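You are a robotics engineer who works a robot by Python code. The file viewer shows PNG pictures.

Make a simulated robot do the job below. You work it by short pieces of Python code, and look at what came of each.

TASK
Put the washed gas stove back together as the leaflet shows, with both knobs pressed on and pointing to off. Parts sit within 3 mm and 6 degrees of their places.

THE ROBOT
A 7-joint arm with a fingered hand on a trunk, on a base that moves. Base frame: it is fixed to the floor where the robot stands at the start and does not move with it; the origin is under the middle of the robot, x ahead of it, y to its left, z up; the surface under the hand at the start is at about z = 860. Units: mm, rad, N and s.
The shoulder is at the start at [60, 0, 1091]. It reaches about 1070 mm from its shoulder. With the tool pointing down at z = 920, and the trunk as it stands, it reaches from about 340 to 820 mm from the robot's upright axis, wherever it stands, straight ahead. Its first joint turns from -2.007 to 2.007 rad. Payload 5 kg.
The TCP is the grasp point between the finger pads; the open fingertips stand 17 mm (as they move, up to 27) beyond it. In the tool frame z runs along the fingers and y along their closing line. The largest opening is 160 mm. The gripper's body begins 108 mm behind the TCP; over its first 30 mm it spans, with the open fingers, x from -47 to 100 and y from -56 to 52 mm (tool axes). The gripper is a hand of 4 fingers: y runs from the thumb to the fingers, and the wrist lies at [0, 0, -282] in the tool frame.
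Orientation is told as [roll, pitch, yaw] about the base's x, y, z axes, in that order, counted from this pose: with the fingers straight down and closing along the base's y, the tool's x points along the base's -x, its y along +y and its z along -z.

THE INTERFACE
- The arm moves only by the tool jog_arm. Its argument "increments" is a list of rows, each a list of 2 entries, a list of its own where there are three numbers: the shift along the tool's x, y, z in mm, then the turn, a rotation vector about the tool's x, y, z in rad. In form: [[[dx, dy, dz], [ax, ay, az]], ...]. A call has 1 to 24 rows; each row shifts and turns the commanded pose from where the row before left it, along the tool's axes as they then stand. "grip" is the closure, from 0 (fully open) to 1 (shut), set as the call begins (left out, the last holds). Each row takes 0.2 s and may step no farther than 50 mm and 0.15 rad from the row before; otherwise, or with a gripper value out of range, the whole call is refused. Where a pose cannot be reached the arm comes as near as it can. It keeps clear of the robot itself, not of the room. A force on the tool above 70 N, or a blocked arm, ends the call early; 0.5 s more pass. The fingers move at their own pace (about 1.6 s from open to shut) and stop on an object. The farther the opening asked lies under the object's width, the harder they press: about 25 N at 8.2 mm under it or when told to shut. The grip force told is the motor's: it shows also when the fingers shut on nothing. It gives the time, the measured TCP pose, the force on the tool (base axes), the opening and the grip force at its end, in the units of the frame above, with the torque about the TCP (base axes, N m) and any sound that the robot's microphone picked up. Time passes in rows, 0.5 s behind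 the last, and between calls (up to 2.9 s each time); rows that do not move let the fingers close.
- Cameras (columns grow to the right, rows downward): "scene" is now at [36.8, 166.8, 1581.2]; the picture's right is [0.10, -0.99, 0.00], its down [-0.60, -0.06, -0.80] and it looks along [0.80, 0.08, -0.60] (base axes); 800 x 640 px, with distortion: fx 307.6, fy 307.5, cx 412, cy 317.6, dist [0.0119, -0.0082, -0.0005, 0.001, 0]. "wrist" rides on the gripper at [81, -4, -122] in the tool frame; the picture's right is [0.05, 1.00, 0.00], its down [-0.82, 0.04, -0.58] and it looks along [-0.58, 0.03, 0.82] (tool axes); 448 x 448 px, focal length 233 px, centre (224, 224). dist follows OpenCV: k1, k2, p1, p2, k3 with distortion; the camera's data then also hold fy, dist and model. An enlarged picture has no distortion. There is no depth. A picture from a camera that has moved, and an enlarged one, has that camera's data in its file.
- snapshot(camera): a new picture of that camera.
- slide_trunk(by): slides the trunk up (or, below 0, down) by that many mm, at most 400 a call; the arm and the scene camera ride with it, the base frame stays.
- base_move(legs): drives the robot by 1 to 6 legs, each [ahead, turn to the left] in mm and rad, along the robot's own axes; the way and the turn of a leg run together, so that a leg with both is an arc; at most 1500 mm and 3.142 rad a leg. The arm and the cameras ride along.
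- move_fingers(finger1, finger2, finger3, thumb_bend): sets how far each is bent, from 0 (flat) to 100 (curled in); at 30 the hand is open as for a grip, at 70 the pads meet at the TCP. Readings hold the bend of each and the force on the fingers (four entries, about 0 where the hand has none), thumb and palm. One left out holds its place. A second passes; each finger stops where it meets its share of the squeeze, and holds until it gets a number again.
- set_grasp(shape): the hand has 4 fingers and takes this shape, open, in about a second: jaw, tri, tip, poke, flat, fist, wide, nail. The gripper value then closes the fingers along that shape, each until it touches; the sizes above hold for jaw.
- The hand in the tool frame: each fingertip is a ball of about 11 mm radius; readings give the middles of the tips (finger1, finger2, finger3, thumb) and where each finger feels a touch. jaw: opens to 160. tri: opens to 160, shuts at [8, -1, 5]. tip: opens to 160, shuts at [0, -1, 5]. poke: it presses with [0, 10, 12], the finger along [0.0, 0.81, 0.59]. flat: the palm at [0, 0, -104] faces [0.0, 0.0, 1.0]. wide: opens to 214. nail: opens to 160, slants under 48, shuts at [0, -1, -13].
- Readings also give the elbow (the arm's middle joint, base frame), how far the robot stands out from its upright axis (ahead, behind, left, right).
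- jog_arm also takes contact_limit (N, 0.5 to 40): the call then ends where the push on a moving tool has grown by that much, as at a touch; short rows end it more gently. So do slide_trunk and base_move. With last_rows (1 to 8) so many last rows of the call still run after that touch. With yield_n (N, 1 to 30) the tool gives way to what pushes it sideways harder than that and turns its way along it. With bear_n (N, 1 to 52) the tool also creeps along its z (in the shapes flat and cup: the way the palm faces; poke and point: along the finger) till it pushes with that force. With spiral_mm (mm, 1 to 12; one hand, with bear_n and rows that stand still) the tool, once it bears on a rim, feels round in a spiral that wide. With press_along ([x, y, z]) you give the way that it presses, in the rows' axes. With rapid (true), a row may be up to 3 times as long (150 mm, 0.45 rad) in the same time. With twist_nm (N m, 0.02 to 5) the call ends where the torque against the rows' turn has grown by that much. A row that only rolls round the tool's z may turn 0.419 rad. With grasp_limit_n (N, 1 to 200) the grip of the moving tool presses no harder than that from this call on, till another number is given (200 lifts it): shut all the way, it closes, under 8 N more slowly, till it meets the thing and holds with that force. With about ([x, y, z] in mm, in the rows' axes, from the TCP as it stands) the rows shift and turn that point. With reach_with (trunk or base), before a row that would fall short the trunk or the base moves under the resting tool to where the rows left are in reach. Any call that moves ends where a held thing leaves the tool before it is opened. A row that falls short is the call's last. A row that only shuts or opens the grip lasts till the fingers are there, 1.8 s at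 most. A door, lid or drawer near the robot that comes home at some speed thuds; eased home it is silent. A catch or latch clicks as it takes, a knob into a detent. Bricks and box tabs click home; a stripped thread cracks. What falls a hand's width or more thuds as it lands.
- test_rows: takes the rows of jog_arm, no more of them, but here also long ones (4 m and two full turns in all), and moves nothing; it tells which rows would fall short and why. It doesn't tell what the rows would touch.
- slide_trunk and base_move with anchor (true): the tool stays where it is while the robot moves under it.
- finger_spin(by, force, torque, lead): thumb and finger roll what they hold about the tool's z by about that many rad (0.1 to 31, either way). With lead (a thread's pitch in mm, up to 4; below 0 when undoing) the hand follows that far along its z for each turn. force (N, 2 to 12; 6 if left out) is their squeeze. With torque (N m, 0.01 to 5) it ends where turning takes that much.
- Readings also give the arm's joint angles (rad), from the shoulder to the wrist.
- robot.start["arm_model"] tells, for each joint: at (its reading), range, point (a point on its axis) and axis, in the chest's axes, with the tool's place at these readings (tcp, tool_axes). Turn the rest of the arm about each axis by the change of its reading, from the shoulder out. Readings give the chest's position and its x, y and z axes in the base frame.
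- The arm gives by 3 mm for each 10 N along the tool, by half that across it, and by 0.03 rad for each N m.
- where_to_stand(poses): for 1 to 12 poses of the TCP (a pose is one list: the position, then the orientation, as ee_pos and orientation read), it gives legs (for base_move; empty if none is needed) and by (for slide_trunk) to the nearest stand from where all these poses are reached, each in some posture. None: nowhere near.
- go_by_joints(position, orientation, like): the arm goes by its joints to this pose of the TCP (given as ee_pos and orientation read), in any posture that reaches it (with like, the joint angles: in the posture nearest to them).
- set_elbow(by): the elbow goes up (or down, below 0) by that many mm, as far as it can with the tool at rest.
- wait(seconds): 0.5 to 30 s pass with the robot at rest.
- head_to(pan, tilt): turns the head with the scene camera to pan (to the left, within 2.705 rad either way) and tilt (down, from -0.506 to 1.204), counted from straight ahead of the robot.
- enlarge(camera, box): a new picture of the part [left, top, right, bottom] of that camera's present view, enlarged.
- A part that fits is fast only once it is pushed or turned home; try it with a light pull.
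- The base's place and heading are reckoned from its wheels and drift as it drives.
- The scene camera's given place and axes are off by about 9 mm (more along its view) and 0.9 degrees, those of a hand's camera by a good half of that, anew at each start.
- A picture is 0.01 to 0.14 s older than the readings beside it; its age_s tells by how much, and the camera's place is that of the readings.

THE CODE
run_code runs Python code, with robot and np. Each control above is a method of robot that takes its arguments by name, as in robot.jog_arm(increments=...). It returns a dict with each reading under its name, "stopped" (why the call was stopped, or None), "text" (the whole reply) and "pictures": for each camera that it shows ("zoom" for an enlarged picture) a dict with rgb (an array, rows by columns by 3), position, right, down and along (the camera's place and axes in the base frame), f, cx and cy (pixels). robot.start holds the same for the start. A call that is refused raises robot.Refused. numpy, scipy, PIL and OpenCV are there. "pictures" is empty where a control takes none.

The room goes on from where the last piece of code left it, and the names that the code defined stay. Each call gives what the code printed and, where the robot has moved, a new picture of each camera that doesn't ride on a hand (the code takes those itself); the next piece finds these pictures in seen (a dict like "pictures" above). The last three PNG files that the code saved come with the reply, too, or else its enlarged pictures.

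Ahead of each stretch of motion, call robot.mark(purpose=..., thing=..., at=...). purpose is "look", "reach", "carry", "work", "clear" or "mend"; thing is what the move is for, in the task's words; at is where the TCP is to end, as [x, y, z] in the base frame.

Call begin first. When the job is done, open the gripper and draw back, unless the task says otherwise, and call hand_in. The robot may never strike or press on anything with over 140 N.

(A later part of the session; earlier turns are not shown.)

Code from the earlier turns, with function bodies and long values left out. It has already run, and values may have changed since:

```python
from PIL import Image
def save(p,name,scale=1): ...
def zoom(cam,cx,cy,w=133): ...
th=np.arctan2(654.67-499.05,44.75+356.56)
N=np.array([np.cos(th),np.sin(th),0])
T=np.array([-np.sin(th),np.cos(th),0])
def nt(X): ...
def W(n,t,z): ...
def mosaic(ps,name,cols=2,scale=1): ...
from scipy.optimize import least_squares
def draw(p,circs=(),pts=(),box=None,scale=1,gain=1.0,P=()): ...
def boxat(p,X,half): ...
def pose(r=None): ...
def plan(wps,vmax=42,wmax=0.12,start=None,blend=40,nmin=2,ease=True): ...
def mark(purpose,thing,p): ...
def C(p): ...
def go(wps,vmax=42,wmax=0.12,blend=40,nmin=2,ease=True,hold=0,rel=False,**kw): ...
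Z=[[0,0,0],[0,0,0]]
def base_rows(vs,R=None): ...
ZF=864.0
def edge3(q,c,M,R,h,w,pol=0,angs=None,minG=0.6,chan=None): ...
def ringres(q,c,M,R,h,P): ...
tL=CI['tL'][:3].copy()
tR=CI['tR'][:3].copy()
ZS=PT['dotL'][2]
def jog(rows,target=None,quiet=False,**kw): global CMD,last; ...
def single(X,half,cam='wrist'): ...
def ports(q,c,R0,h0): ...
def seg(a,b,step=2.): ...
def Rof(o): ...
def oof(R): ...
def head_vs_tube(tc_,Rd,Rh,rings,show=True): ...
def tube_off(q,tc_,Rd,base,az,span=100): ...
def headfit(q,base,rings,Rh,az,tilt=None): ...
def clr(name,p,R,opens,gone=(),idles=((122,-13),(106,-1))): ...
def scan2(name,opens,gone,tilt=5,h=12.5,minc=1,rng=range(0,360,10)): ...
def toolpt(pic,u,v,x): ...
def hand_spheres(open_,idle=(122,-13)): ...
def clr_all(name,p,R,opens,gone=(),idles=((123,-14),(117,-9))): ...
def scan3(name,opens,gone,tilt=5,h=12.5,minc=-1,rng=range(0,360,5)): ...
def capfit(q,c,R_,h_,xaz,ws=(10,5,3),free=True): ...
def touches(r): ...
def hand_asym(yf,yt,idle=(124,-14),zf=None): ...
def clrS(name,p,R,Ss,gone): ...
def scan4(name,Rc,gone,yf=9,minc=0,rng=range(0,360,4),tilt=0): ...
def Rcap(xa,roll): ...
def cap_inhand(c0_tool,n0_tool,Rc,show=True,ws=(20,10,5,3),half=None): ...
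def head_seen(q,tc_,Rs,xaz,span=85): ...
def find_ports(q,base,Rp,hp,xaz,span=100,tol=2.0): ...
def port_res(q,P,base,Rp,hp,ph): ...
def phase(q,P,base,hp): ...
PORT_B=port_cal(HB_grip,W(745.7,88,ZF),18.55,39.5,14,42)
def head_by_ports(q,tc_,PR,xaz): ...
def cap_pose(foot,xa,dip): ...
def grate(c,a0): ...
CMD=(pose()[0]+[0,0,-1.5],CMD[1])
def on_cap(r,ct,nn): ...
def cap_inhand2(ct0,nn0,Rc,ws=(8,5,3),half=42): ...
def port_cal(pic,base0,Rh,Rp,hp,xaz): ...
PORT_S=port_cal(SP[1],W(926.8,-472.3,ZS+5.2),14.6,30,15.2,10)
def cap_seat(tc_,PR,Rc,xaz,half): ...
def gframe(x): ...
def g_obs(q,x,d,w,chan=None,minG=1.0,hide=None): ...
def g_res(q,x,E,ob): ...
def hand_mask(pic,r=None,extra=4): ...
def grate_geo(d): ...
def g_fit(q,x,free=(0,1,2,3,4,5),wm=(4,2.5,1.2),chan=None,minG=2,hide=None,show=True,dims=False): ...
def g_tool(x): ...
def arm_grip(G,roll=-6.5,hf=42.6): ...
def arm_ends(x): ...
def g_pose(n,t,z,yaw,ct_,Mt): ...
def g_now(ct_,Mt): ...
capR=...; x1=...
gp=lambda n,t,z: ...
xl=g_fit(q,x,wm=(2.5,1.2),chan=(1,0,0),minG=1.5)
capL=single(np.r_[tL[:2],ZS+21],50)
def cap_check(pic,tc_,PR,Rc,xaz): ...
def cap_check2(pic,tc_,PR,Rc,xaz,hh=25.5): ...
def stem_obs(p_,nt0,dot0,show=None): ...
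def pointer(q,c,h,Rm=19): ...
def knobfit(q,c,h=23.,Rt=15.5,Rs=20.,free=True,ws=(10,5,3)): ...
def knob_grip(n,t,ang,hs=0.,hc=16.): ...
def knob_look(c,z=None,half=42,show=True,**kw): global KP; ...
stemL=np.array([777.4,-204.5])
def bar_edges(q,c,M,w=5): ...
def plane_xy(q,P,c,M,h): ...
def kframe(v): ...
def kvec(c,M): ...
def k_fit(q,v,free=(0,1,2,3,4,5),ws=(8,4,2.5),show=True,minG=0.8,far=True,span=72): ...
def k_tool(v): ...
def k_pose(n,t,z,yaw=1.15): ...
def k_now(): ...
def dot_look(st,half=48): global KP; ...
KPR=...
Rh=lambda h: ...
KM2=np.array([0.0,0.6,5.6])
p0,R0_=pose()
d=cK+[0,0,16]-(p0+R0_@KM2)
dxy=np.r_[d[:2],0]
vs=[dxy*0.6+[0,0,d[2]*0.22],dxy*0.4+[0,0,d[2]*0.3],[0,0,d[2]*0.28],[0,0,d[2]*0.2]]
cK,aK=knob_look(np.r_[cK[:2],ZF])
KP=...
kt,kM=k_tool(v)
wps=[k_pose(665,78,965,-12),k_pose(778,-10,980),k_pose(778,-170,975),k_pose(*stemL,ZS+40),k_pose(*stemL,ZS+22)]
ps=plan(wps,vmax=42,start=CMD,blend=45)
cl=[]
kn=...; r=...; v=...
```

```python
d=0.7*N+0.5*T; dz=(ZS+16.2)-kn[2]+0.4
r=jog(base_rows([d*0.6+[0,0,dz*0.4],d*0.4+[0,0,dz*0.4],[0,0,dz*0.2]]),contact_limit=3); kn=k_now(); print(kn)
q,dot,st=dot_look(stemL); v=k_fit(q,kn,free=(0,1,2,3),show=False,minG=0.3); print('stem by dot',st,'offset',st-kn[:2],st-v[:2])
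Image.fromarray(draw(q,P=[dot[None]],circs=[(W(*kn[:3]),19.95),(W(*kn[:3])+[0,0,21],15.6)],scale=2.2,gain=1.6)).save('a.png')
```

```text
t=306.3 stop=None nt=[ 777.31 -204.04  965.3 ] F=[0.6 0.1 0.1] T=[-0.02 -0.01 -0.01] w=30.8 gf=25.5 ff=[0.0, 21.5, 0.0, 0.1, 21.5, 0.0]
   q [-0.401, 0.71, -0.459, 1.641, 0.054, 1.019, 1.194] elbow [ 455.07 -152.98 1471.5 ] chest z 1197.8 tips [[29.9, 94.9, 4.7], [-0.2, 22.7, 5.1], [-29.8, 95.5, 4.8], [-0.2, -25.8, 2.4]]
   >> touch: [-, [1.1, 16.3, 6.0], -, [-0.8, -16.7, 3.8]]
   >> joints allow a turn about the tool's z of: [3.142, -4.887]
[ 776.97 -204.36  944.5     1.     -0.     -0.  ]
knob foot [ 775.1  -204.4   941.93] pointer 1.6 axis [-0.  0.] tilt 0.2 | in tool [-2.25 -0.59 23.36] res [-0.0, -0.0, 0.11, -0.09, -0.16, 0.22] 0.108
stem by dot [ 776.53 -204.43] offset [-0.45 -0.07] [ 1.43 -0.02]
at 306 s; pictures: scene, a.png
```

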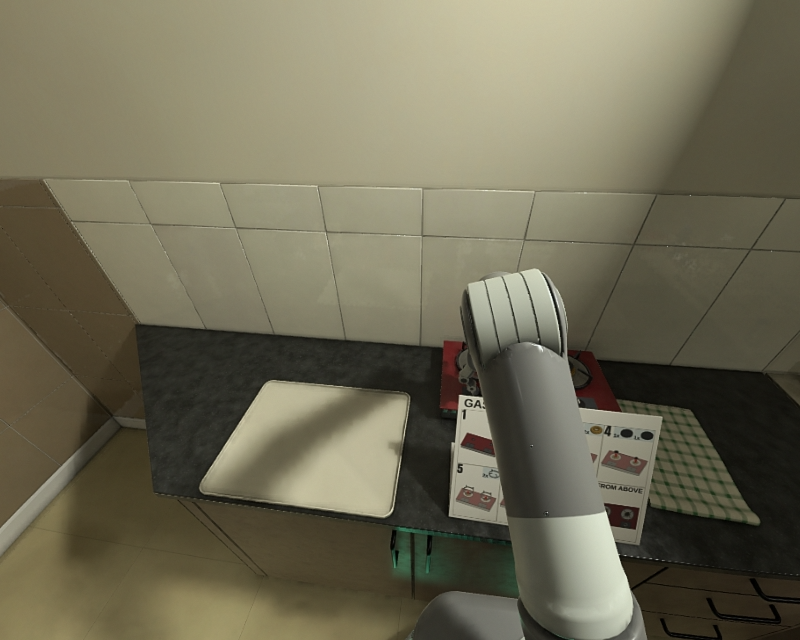

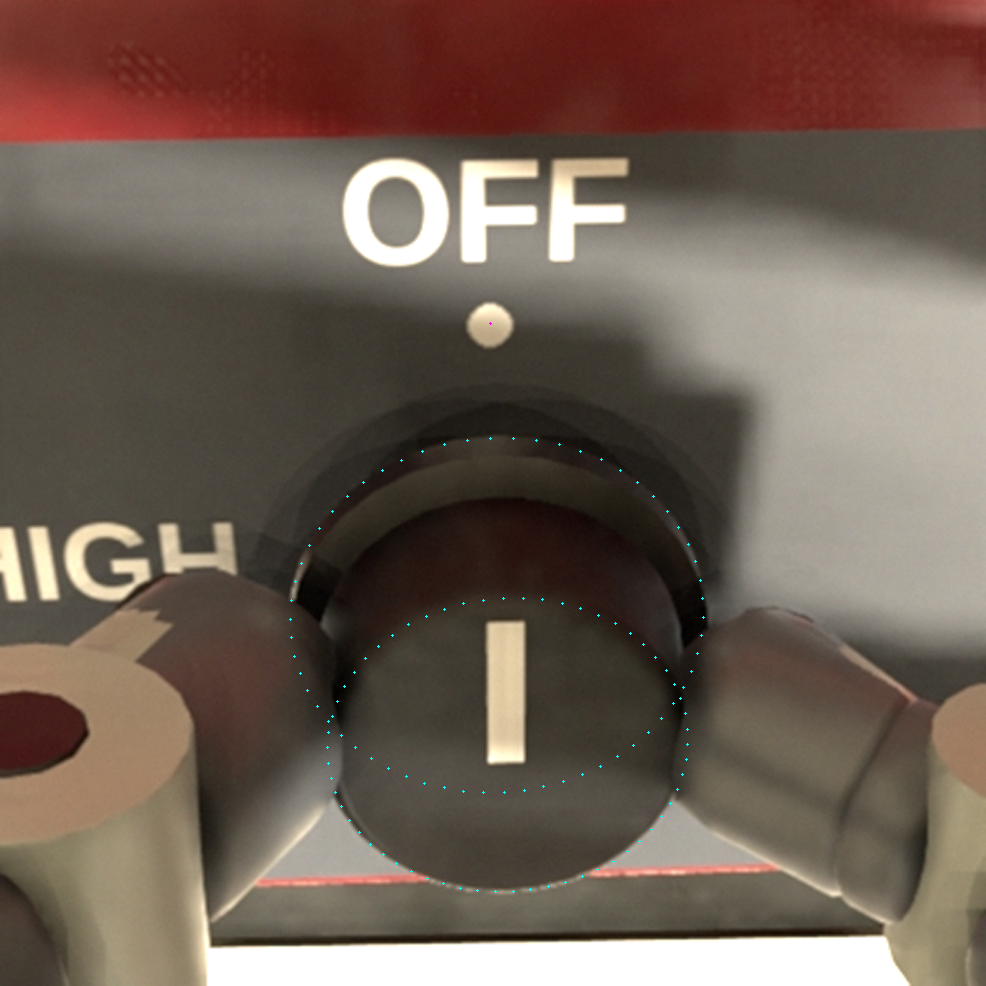

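```python
mark('work','press the knob onto the left stem',k_pose(*st,ZS+1)[0])
vs=[-0.5*N+[0,0,-1.0]]+[[0,0,-1.0]]*18
r=jog(base_rows(vs),contact_limit=6); kn=k_now(); print(kn, 'foot above panel',kn[2]-ZS)
q,dot,st=dot_look(stemL); print('stem by dot',st,'offset',st-kn[:2])
v=k_fit(q,kn,free=(0,1,3),show=False,minG=0.3,ws=(4,2.5))
Image.fromarray(draw(q,P=[dot[None]],circs=[(W(*kn[:3]),19.95),(W(*kn[:3])+[0,0,21],15.6)],scale=2.2,gain=1.6)).save('a.png')
```

```text
t=310.6 stop=stopped in row 19: the force on the tool changed by as much as was asked; the commanded pose now lies on the row's line, as far along as the tool got nt=[ 777.36 -203.63  949.6 ] F=[-1.   0.   0.9] T=[ 0.02 -0.01  0.01] w=30.8 gf=25.3 ff=[0.1, 21.3, 0.0, 0.0, 21.7, 0.1]
   q [-0.394, 0.731, -0.45, 1.646, 0.077, 0.988, 1.197] elbow [ 456.99 -149.97 1462.3 ] chest z 1197.8 tips [[29.9, 94.9, 4.7], [-0.2, 22.7, 5.1], [-29.8, 95.5, 4.8], [-0.2, -25.8, 2.4]]
   >> touch: [-, [1.0, 15.5, 6.0], -, [-1.0, -17.5, 5.2]]
   >> joints allow a turn about the tool's z of: [2.967, -4.887]
   >> heard: snap
   >> stopped in row 19: the force on the tool changed by as much as was asked; the commanded pose now lies on the row's line, as far along as the tool got
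[ 777.07 -203.95  928.8     1.     -0.     -0.  ] foot above panel 0.07899238966717803
stem by dot [ 778.   -204.17] offset [ 0.93 -0.22]
knob foot [ 777.08 -204.02  928.8 ] pointer 0.9 axis [-0.  0.] tilt 0.3 | in tool [-0.36 -0.51 20.8 ] res [0.15, 0.01, 0.04, -0.05, -0.38, -0.04] 0.083
at 311 s; pictures: scene, a.png
```

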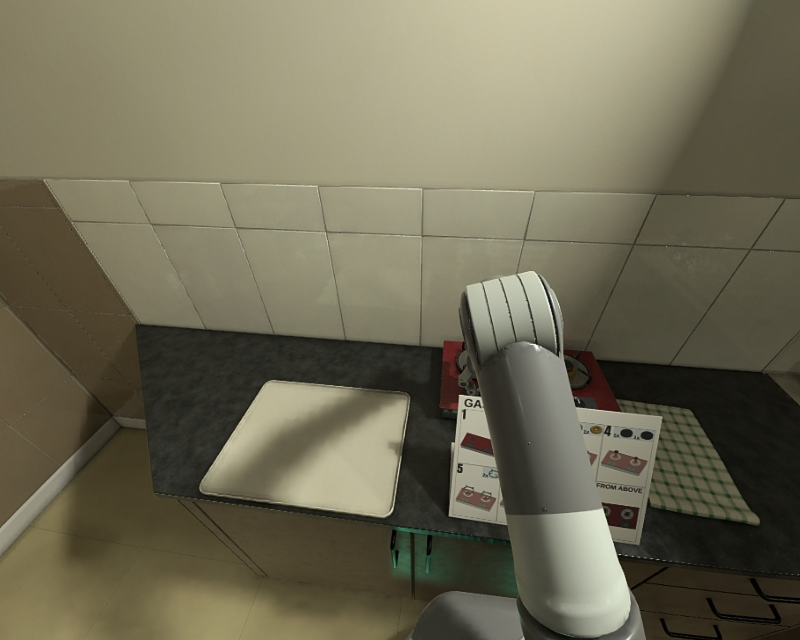

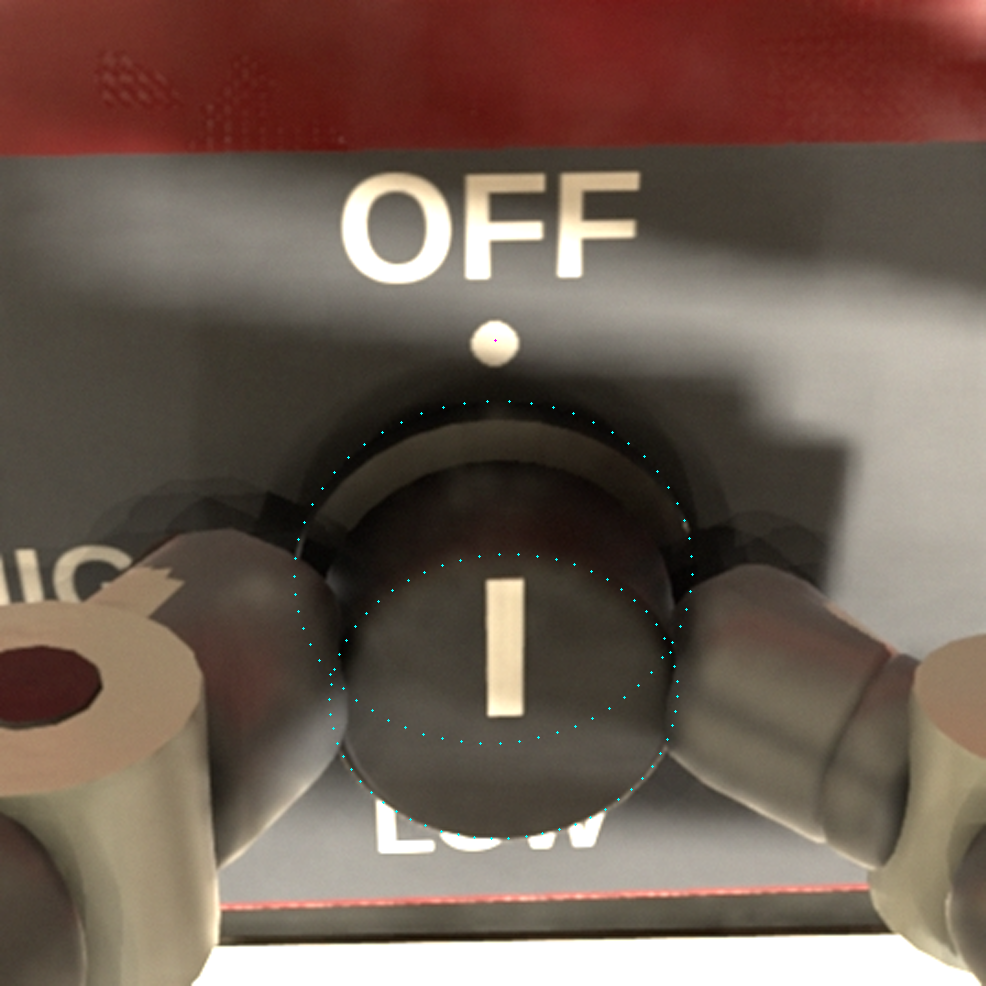

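```python
mark('work','light pull on the left knob',pose()[0]+[0,0,1])
z0=pose()[0][2]
r=jog(base_rows([[0,0,0.6]]*7),contact_limit=4); rose=pose()[0][2]-z0; print('rose',rose)
if r['stopped'] and rose<2:
    p0,R0_=pose(); mark('clear','left knob',p0+[0,0,42])
    r=jog([Z],grip=1-48/160); print(r['finger forces'])
    if max(r['finger forces'])<1.5: r=jog(base_rows([[0,0,8],[0,0,16],[0,0,18]]))
q,dot,st=dot_look(stemL,half=55); print('stem by dot',st)
vL=k_fit(q,np.r_[st,ZS+1.2,1.15,0,0],free=(0,1,3),show=False,minG=0.3); vL=k_fit(q,vL,free=(0,1,2,3),show=False,minG=0.3); KPL=KP
mosaic([draw(q,scale=1.6,gain=1.5),draw(C(KPR),scale=1.6,gain=1.5)],'a.png')
```

```text
t=312.4 stop=stopped in row 6: the force on the tool changed by as much as was asked; the commanded pose now lies on the row's line, as far along as the tool got nt=[ 777.36 -203.63  949.8 ] F=[-0.2 -0.1 -1.9] T=[ 0.02  0.01 -0.02] w=30.1 gf=25.0 ff=[0.1, 20.7, 0.0, 0.0, 21.2, 0.0]
   q [-0.394, 0.731, -0.45, 1.648, 0.077, 0.988, 1.197] elbow [ 456.99 -149.97 1462.3 ] chest z 1197.8 tips [[29.9, 94.9, 4.7], [-0.2, 22.7, 5.1], [-29.8, 95.5, 4.8], [-0.2, -25.8, 2.4]]
   >> touch: [-, [0.5, 16.1, 6.0], -, [-0.6, -16.4, 5.0]]
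   >> joints allow a turn about the tool's z of: [2.967, -4.887]
   >> stopped in row 6: the force on the tool changed by as much as was asked; the commanded pose now lies on the row's line, as far along as the tool got
rose 0.1999999999999318
t=313.9 stop=None nt=[ 777.69 -204.18  950.  ] F=[-0.1  0.2  0.1] T=[0.   0.01 0.  ] w=47.8 gf=0.0 ff=[0.1, 0.1, 0.0, 0.0, 0.1, 0.0]
   q [-0.394, 0.731, -0.45, 1.646, 0.075, 0.988, 1.197] elbow [ 456.99 -149.97 1462.3 ] chest z 1197.8 tips [[30.0, 120.2, -10.1], [0.2, 34.3, 6.6], [-30.2, 121.1, -12.7], [-0.1, -36.9, 4.5]]
   >> mean force: [-0.69, 0.32, 0.13]
   >> joints allow a turn about the tool's z of: [2.967, -4.887]
[0.1, 0.1, 0.0, 0.0, 0.1, 0.0]
t=315.0 stop=None nt=[ 777.01 -205.1   991.9 ] F=[-0.3  0.1  0.2] T=[-0.02 -0.02  0.01] w=46.9 gf=0.1 ff=[0.1, 0.0, 0.0, 0.0, 0.1, 0.0]
   q [-0.412, 0.668, -0.475, 1.634, 0.019, 1.075, 1.187] elbow [ 441.5  -151.47 1483.4 ] chest z 1197.8 tips [[30.4, 125.1, -14.8], [-0.4, 34.3, 7.2], [-29.8, 125.0, -14.9], [-0.1, -36.9, 4.5]]
   >> joints allow a turn about the tool's z of: [3.316, -4.887]
stem by dot [ 777.3 -204.3]
knob foot [ 777.31 -204.07  929.92] pointer 1.0 axis [0. 0.] tilt 0.0 | in tool [ 0.02 -3.76 61.88] res [-0.07, -0.06, 0.06, -0.06, -0.43, -0.05] 0.077
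knob foot [ 776.91 -204.1   929.21] pointer 1.1 axis [0. 0.] tilt 0.0 | in tool [-0.38 -3.75 62.58] res [0.06, 0.0, 0.06, -0.06, -0.43, -0.04] 0.066
at 315 s; pictures: scene, a.png
```

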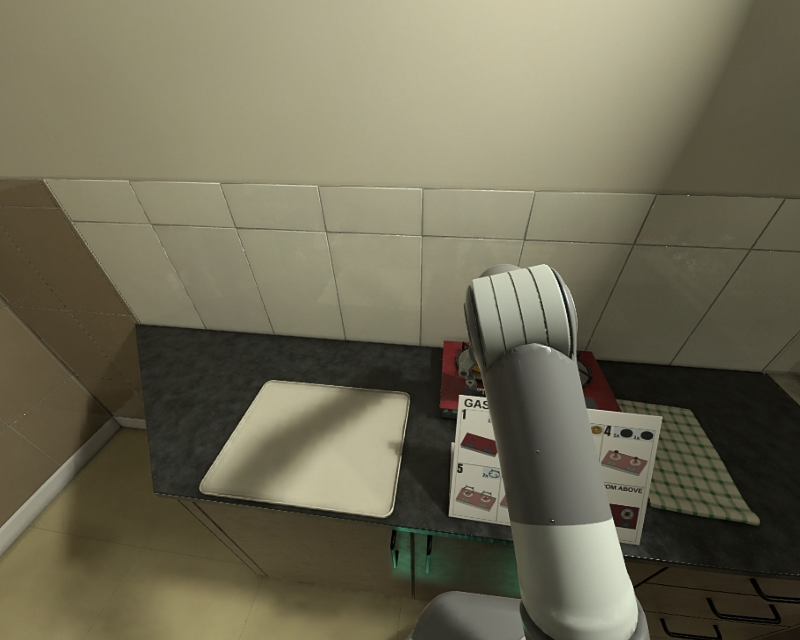

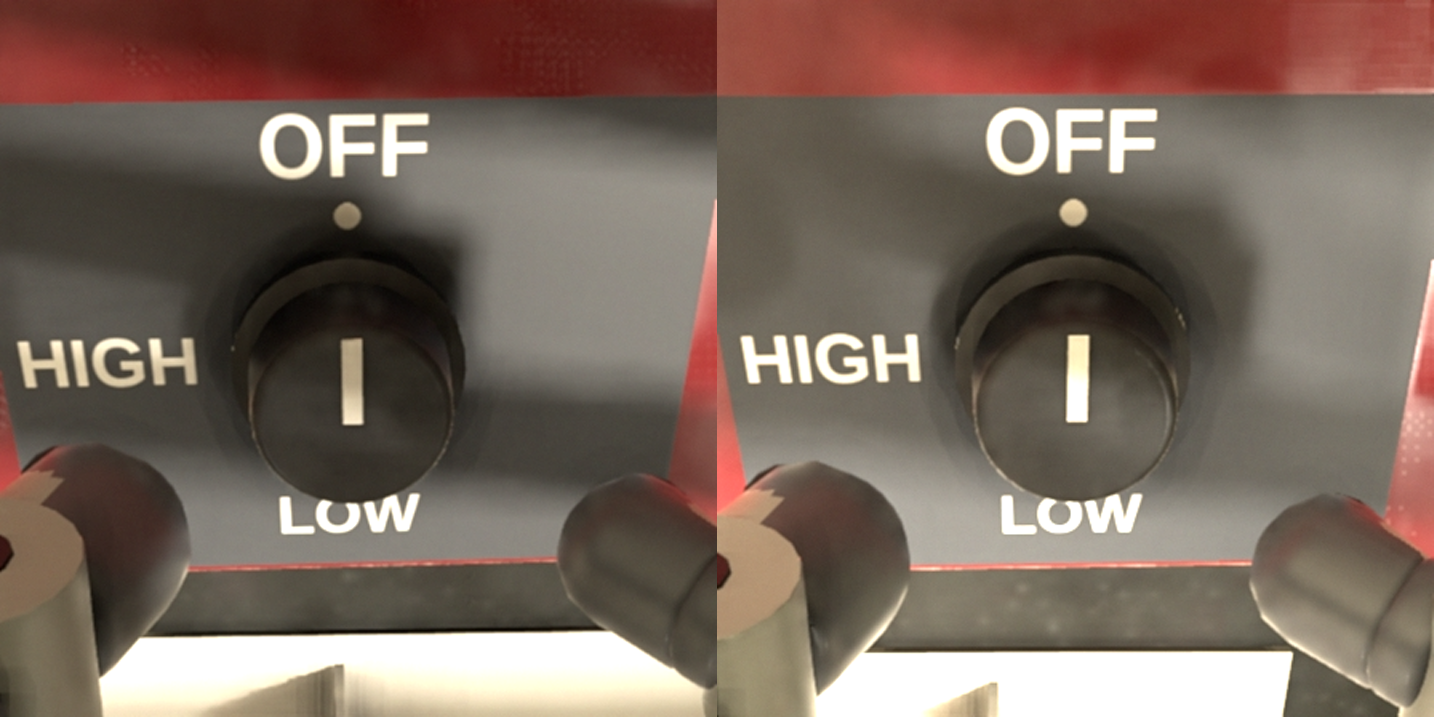

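```python
pe=W(660,170,1090); mark('clear','finished stove',pe)
r=go([(W(785,-120,1040),Rh(0)),(W(775,20,1075),Rh(8)),(pe,Rh(20))],vmax=45,blend=50,grip=0.0)
z1=zoom('scene',525,385,200); save(z1,'a.png',1.4)
z2=zoom('scene',555,470,230); save(z2,'b.png',1.4)
zL=zoom('scene',480,362,70); zR=zoom('scene',565,370,70); mosaic([zL,zR],'c.png')
```

```text
t=317.9 stop=None nt=[ 660.09  169.09 1092.2 ] F=[-0.1  0.4 -0.8] T=[0.02 0.01 0.01] w=160.1 gf=0.2 ff=[0.0, 0.0, 0.0, 0.0, 0.0, 0.1] err=[ 0.09 -0.91  2.2 ] rot=[-0.13 -0.04  0.09]
   q [-0.948, 0.651, -0.363, 1.344, -0.218, 1.422, 1.435] elbow [ 349.84  -42.67 1484.7 ] chest z 1197.8 tips [[30.4, 125.1, -14.8], [-0.4, 91.8, 7.0], [-29.8, 125.0, -14.9], [0.6, -93.3, 4.1]]
   >> joints allow a turn about the tool's z of: [2.967, -4.887]
at 318 s; pictures: scene, a.png, b.png, c.png
```

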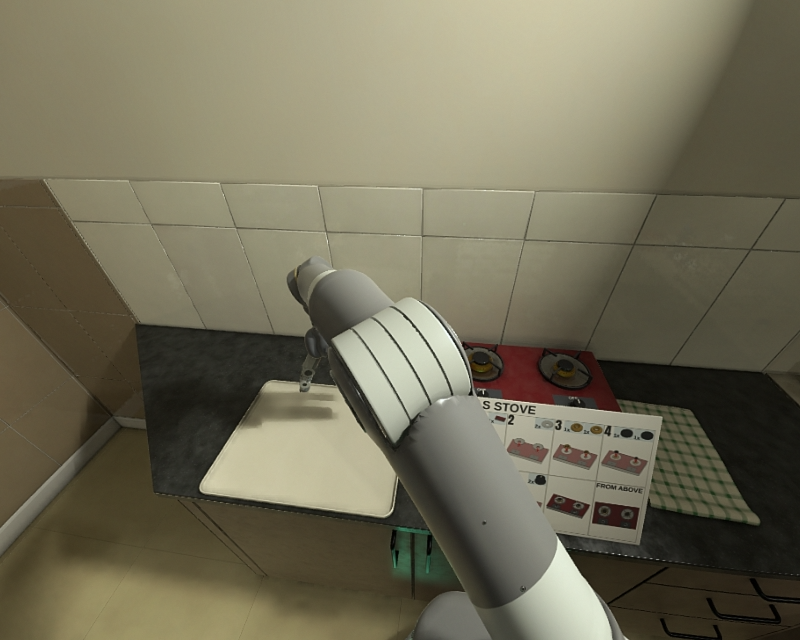

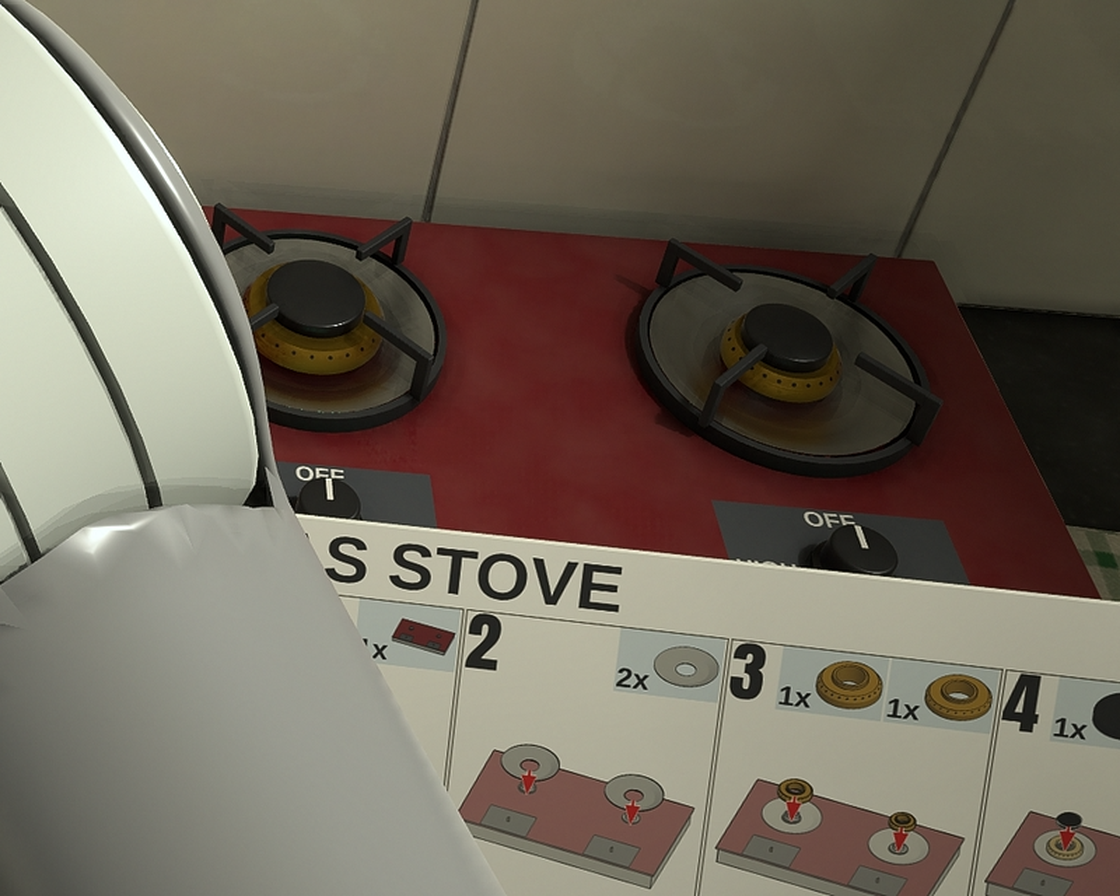

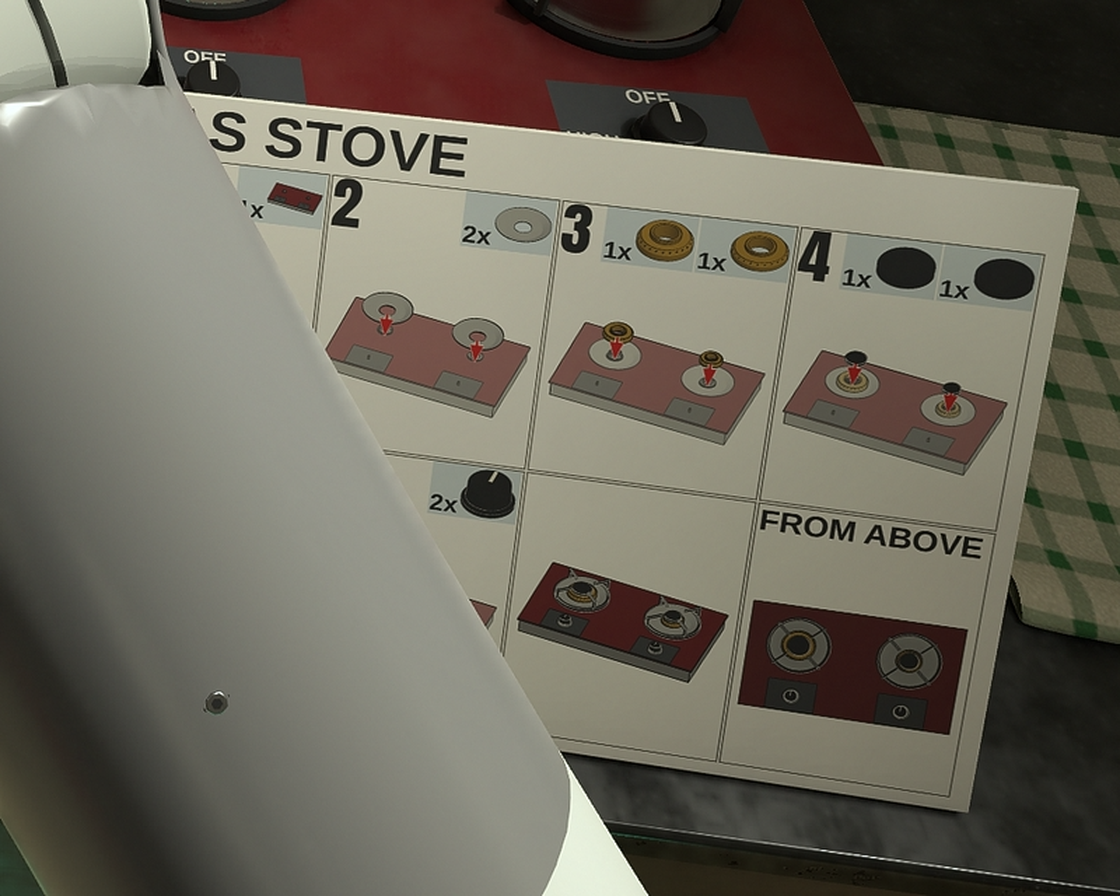

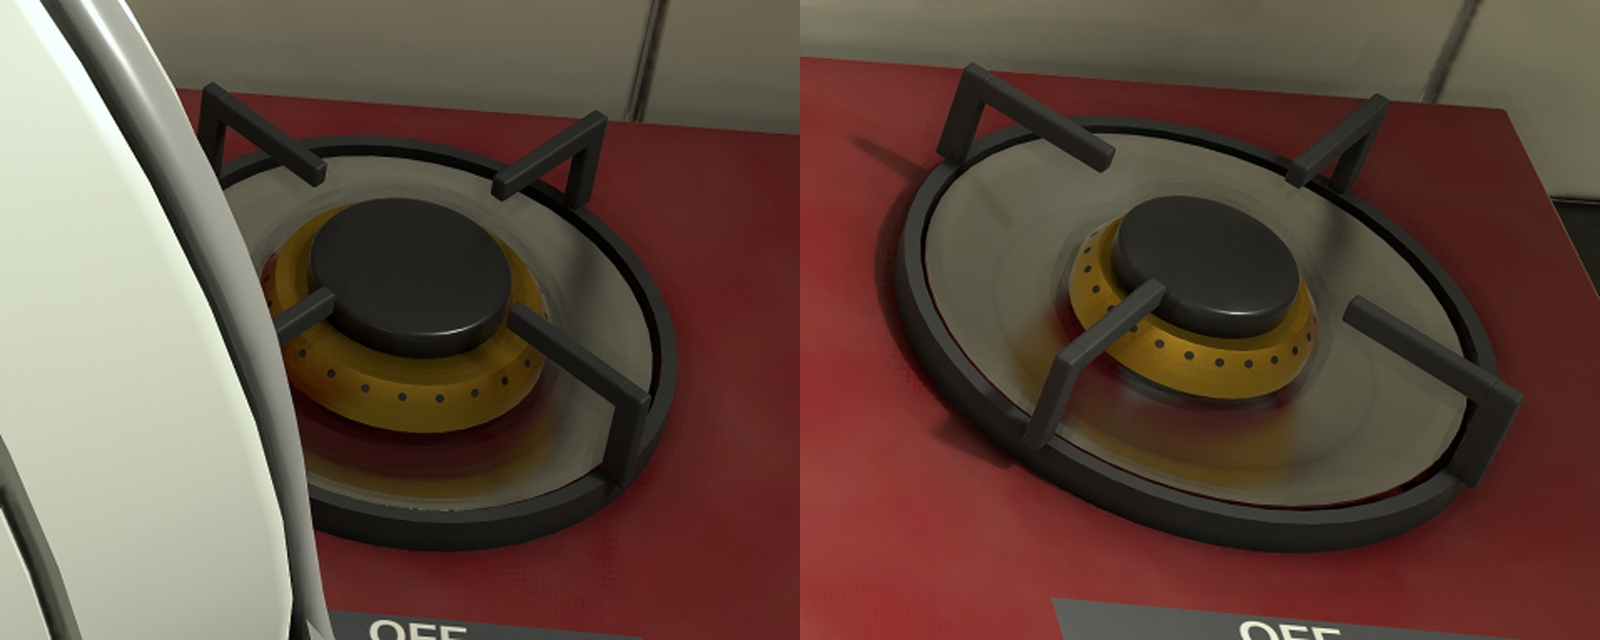

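```python
ims=[]
for z_,tc_,PR,Rc,xg,wp in ((zL,tL,PORT_B,28.45,xl,capL),(zR,tR,PORT_S,23.57,x1,capR)):
    z_['cam']='scene'; q=C(z_); d=nt(q['position'])-nt(np.r_[tc_[:2],ZS]); xa=np.degrees(np.arctan2(d[1],d[0]))
    base=np.r_[tc_[:2],ZS+5]; P=find_ports(q,base,*PR,xa,70,4.0)
    s2=least_squares(lambda x_:port_res(q,P,np.r_[x_[:2],base[2]],*PR,x_[2]),np.r_[base[:2],phase(q,P,base,PR[1])],loss='cauchy',f_scale=0.2,x_scale=[1,1,.03]); hb_=np.r_[s2.x[:2],base[2]]
    print('head',nt(hb_),len(P),np.median(np.abs(s2.fun)).round(2))
    g=g_fit(q,np.r_[nt(hb_)[:2],ZS,46.15,0,0],free=(0,1,3),wm=(3,2,1.2),chan=(1,0,0),minG=1.0,show=False)
    a0=xa+np.degrees(th); v=np.r_[hb_[:2]]; zc=hb_[2]+25.5
    for w in (9,5,3):
        Pf=edge3(q,np.r_[v,zc],np.eye(3),Rc,0,w,1,angs=np.arange(a0+85,a0+275,2.),minG=0.5)
        v=least_squares(lambda v:ringres(q,np.r_[v,zc],np.eye(3),Rc,0,Pf),v,loss='cauchy',f_scale=0.2).x
    print('   cap rel. head at nominal height',nt(np.r_[v-hb_[:2],0])[:2],'| grate rel. head',(g[:2]-nt(hb_)[:2]).round(1))
    ims.append(draw(q,circs=[(np.r_[v,zc],Rc)],P=[P],box=boxat(q,hb_+[0,0,15],180),scale=2.2,gain=1.8))
mosaic(ims,'a.png')
```

```text
head [ 922.87 -201.43  933.72] 10 0.08
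grate [ 923.3 -201.2  928.7   46.3] normal [0.0, 0.0, 1.0] tilt 0.0 res 0.14 165
   cap rel. head at nominal height [ 3.06 -0.33] | grate rel. head [0.4 0.2]
head [ 928.16 -470.87  933.72] 10 0.04
grate [ 927.4 -471.6  928.7   46. ] normal [0.0, 0.0, 1.0] tilt 0.0 res 0.24 197
   cap rel. head at nominal height [1.49 0.12] | grate rel. head [-0.8 -0.7]
at 318 s; pictures: a.png
```

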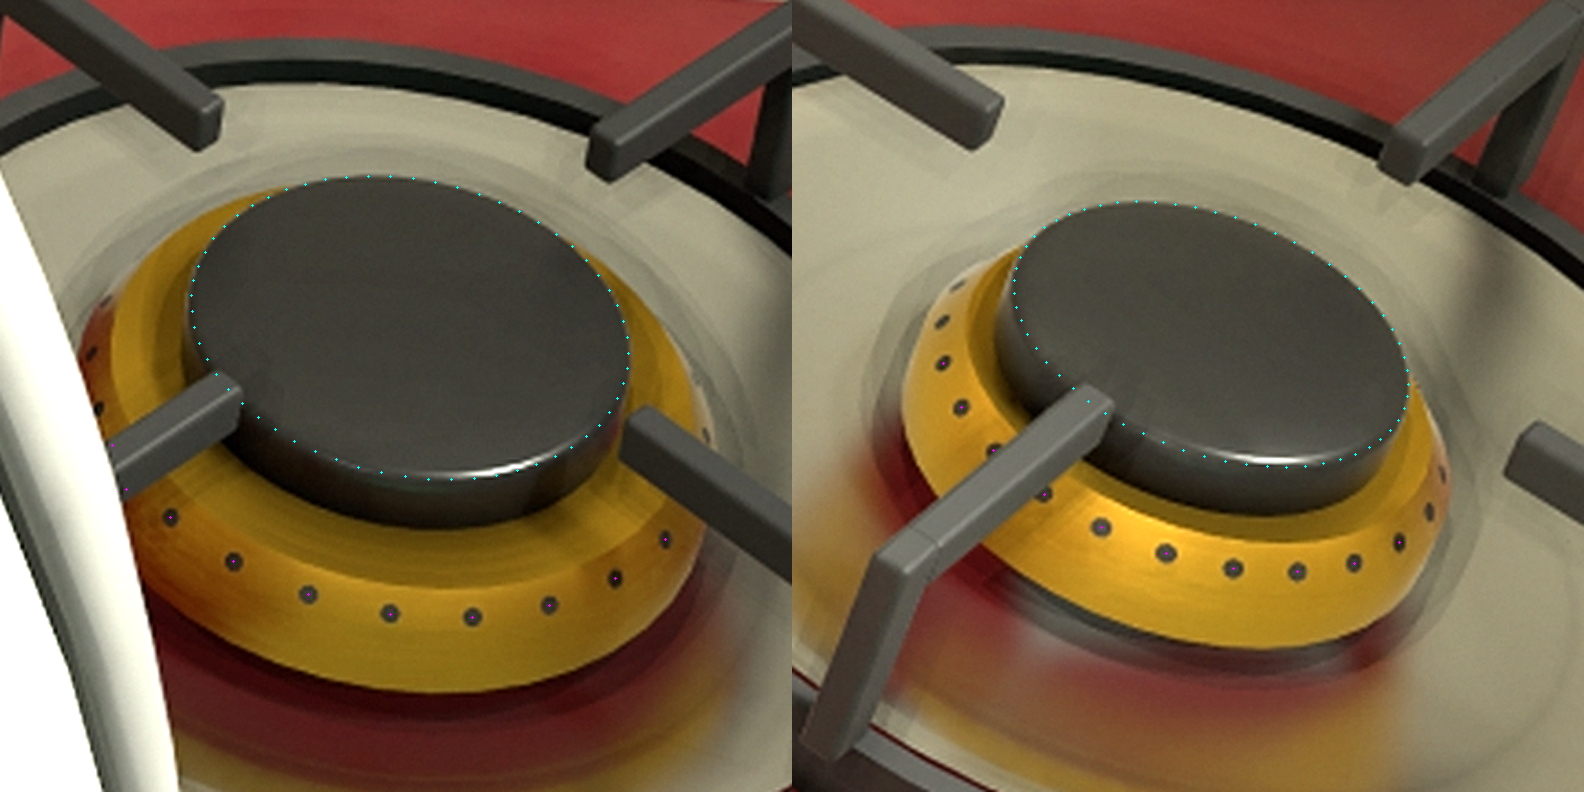

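```python
ims=[]
for z_,hc,off,Rc,Rh_,wp,tc_,PR in ((zL,(922.87,-201.43),(1.48,-0.05),29.0,37.5,capL,tL,PORT_B),(zR,(928.16,-470.87),(0.42,0.63),24.0,27.5,capR,tR,PORT_S)):
    q=C(z_); hb_=W(*hc,ZS+5); d=q['position']-hb_; a0=np.degrees(np.arctan2(d[1],d[0])); cc=hb_+off[0]*N+off[1]*T
    h=18.
    for w in (9,4):
        Pn=edge3(q,cc,np.eye(3),Rc,h,w,1,angs=np.arange(a0-35,a0+45,2.),minG=0.8,chan=(1,0,0)); h=least_squares(lambda h_:ringres(q,cc,np.eye(3),Rc,h_[0],Pn),[h],loss='cauchy',f_scale=0.2).x[0]
    # head's top outer edge from the wrist picture: radius and height
    qw=C(wp); hw,_=head_by_ports(qw,tc_,PR,90); dw=qw['position']-hw; aw=np.degrees(np.arctan2(dw[1],dw[0])); u=np.array([Rh_,18.])
    for w in (12,5,3):
        Ph=np.r_[edge3(qw,hw,np.eye(3),u[0],u[1],w,-1,angs=np.arange(aw+20,aw+130,2.),minG=2,chan=(0,1,0))]; u=least_squares(lambda u:ringres(qw,hw,np.eye(3),u[0],u[1],Ph),u,loss='cauchy',f_scale=0.2).x
    print('cap foot height',round(h,2),'| head top R,h',u.round(2),len(Ph))
    ims+= [draw(q,circs=[(cc+[0,0,h],Rc),(hb_+[0,0,u[1]],u[0])],box=boxat(q,hb_+[0,0,15],170),scale=1.8,gain=1.8),draw(qw,circs=[(hw+[0,0,u[1]],u[0])],P=[Ph],scale=612/448,gain=1.5)]
mosaic(ims,'a.png')
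```

```text
head base [ 923.04 -200.33  933.88] 30 1.321 | at known height [ 923.03 -200.4   933.72] 1.318
cap foot height 18.28 | head top R,h [37.85 18.21] 49
head base [ 926.57 -471.66  933.1 ] 21 0.044 | at known height [ 926.58 -471.33  933.72] 0.109
cap foot height 17.97 | head top R,h [27.99 17.94] 55
at 318 s; pictures: a.png
```

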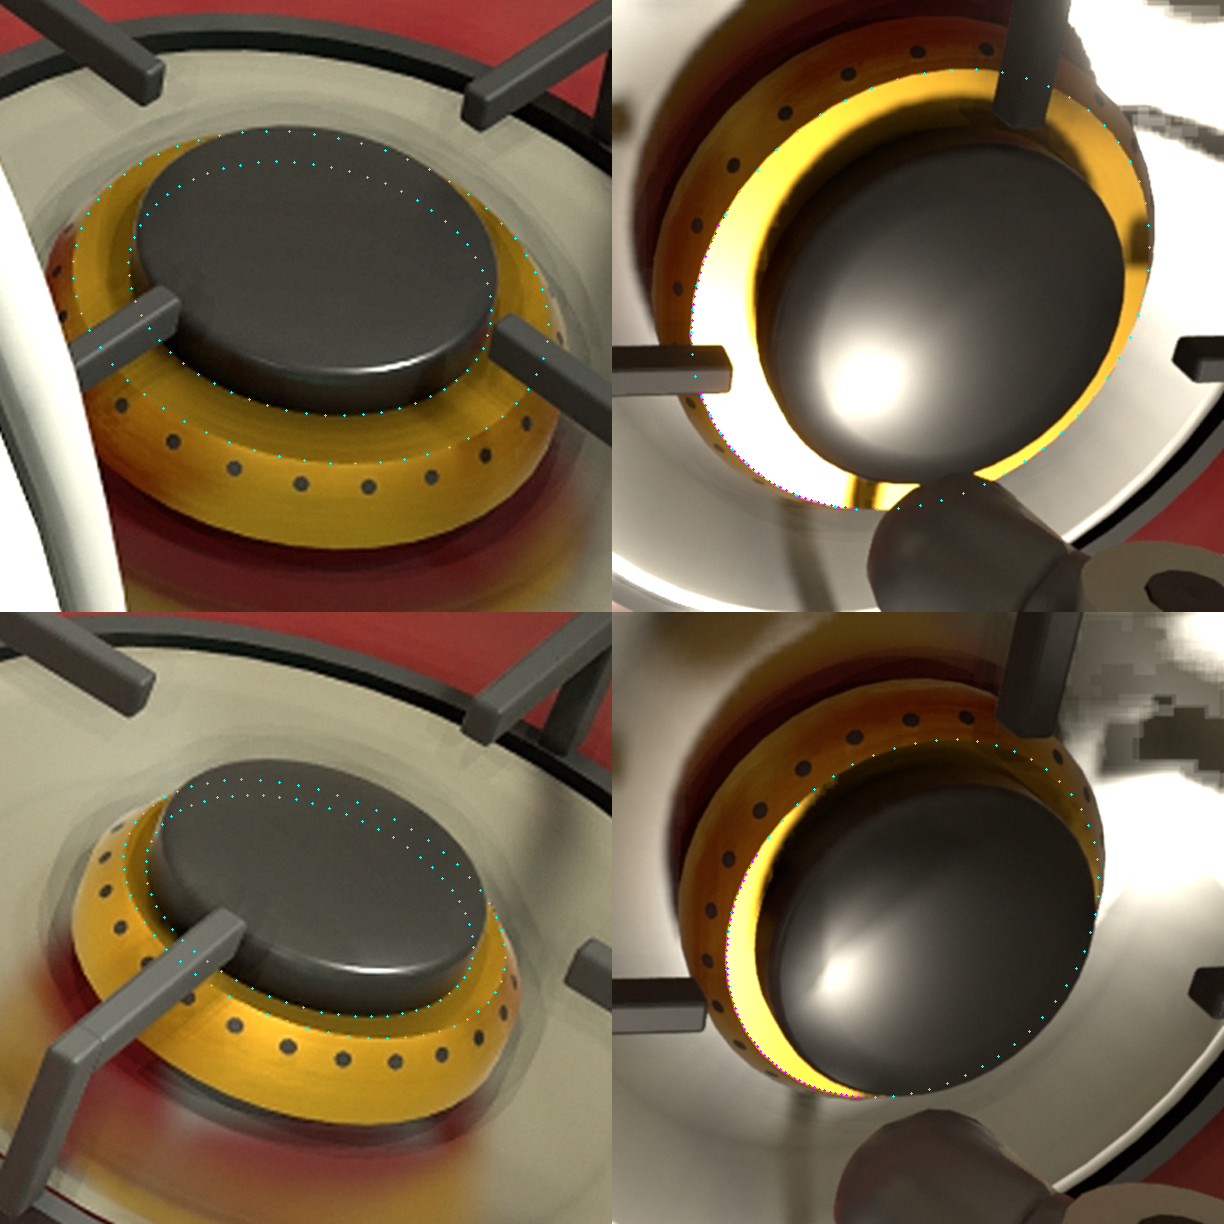

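Request:
hand_in()

```text
Handed in.
```

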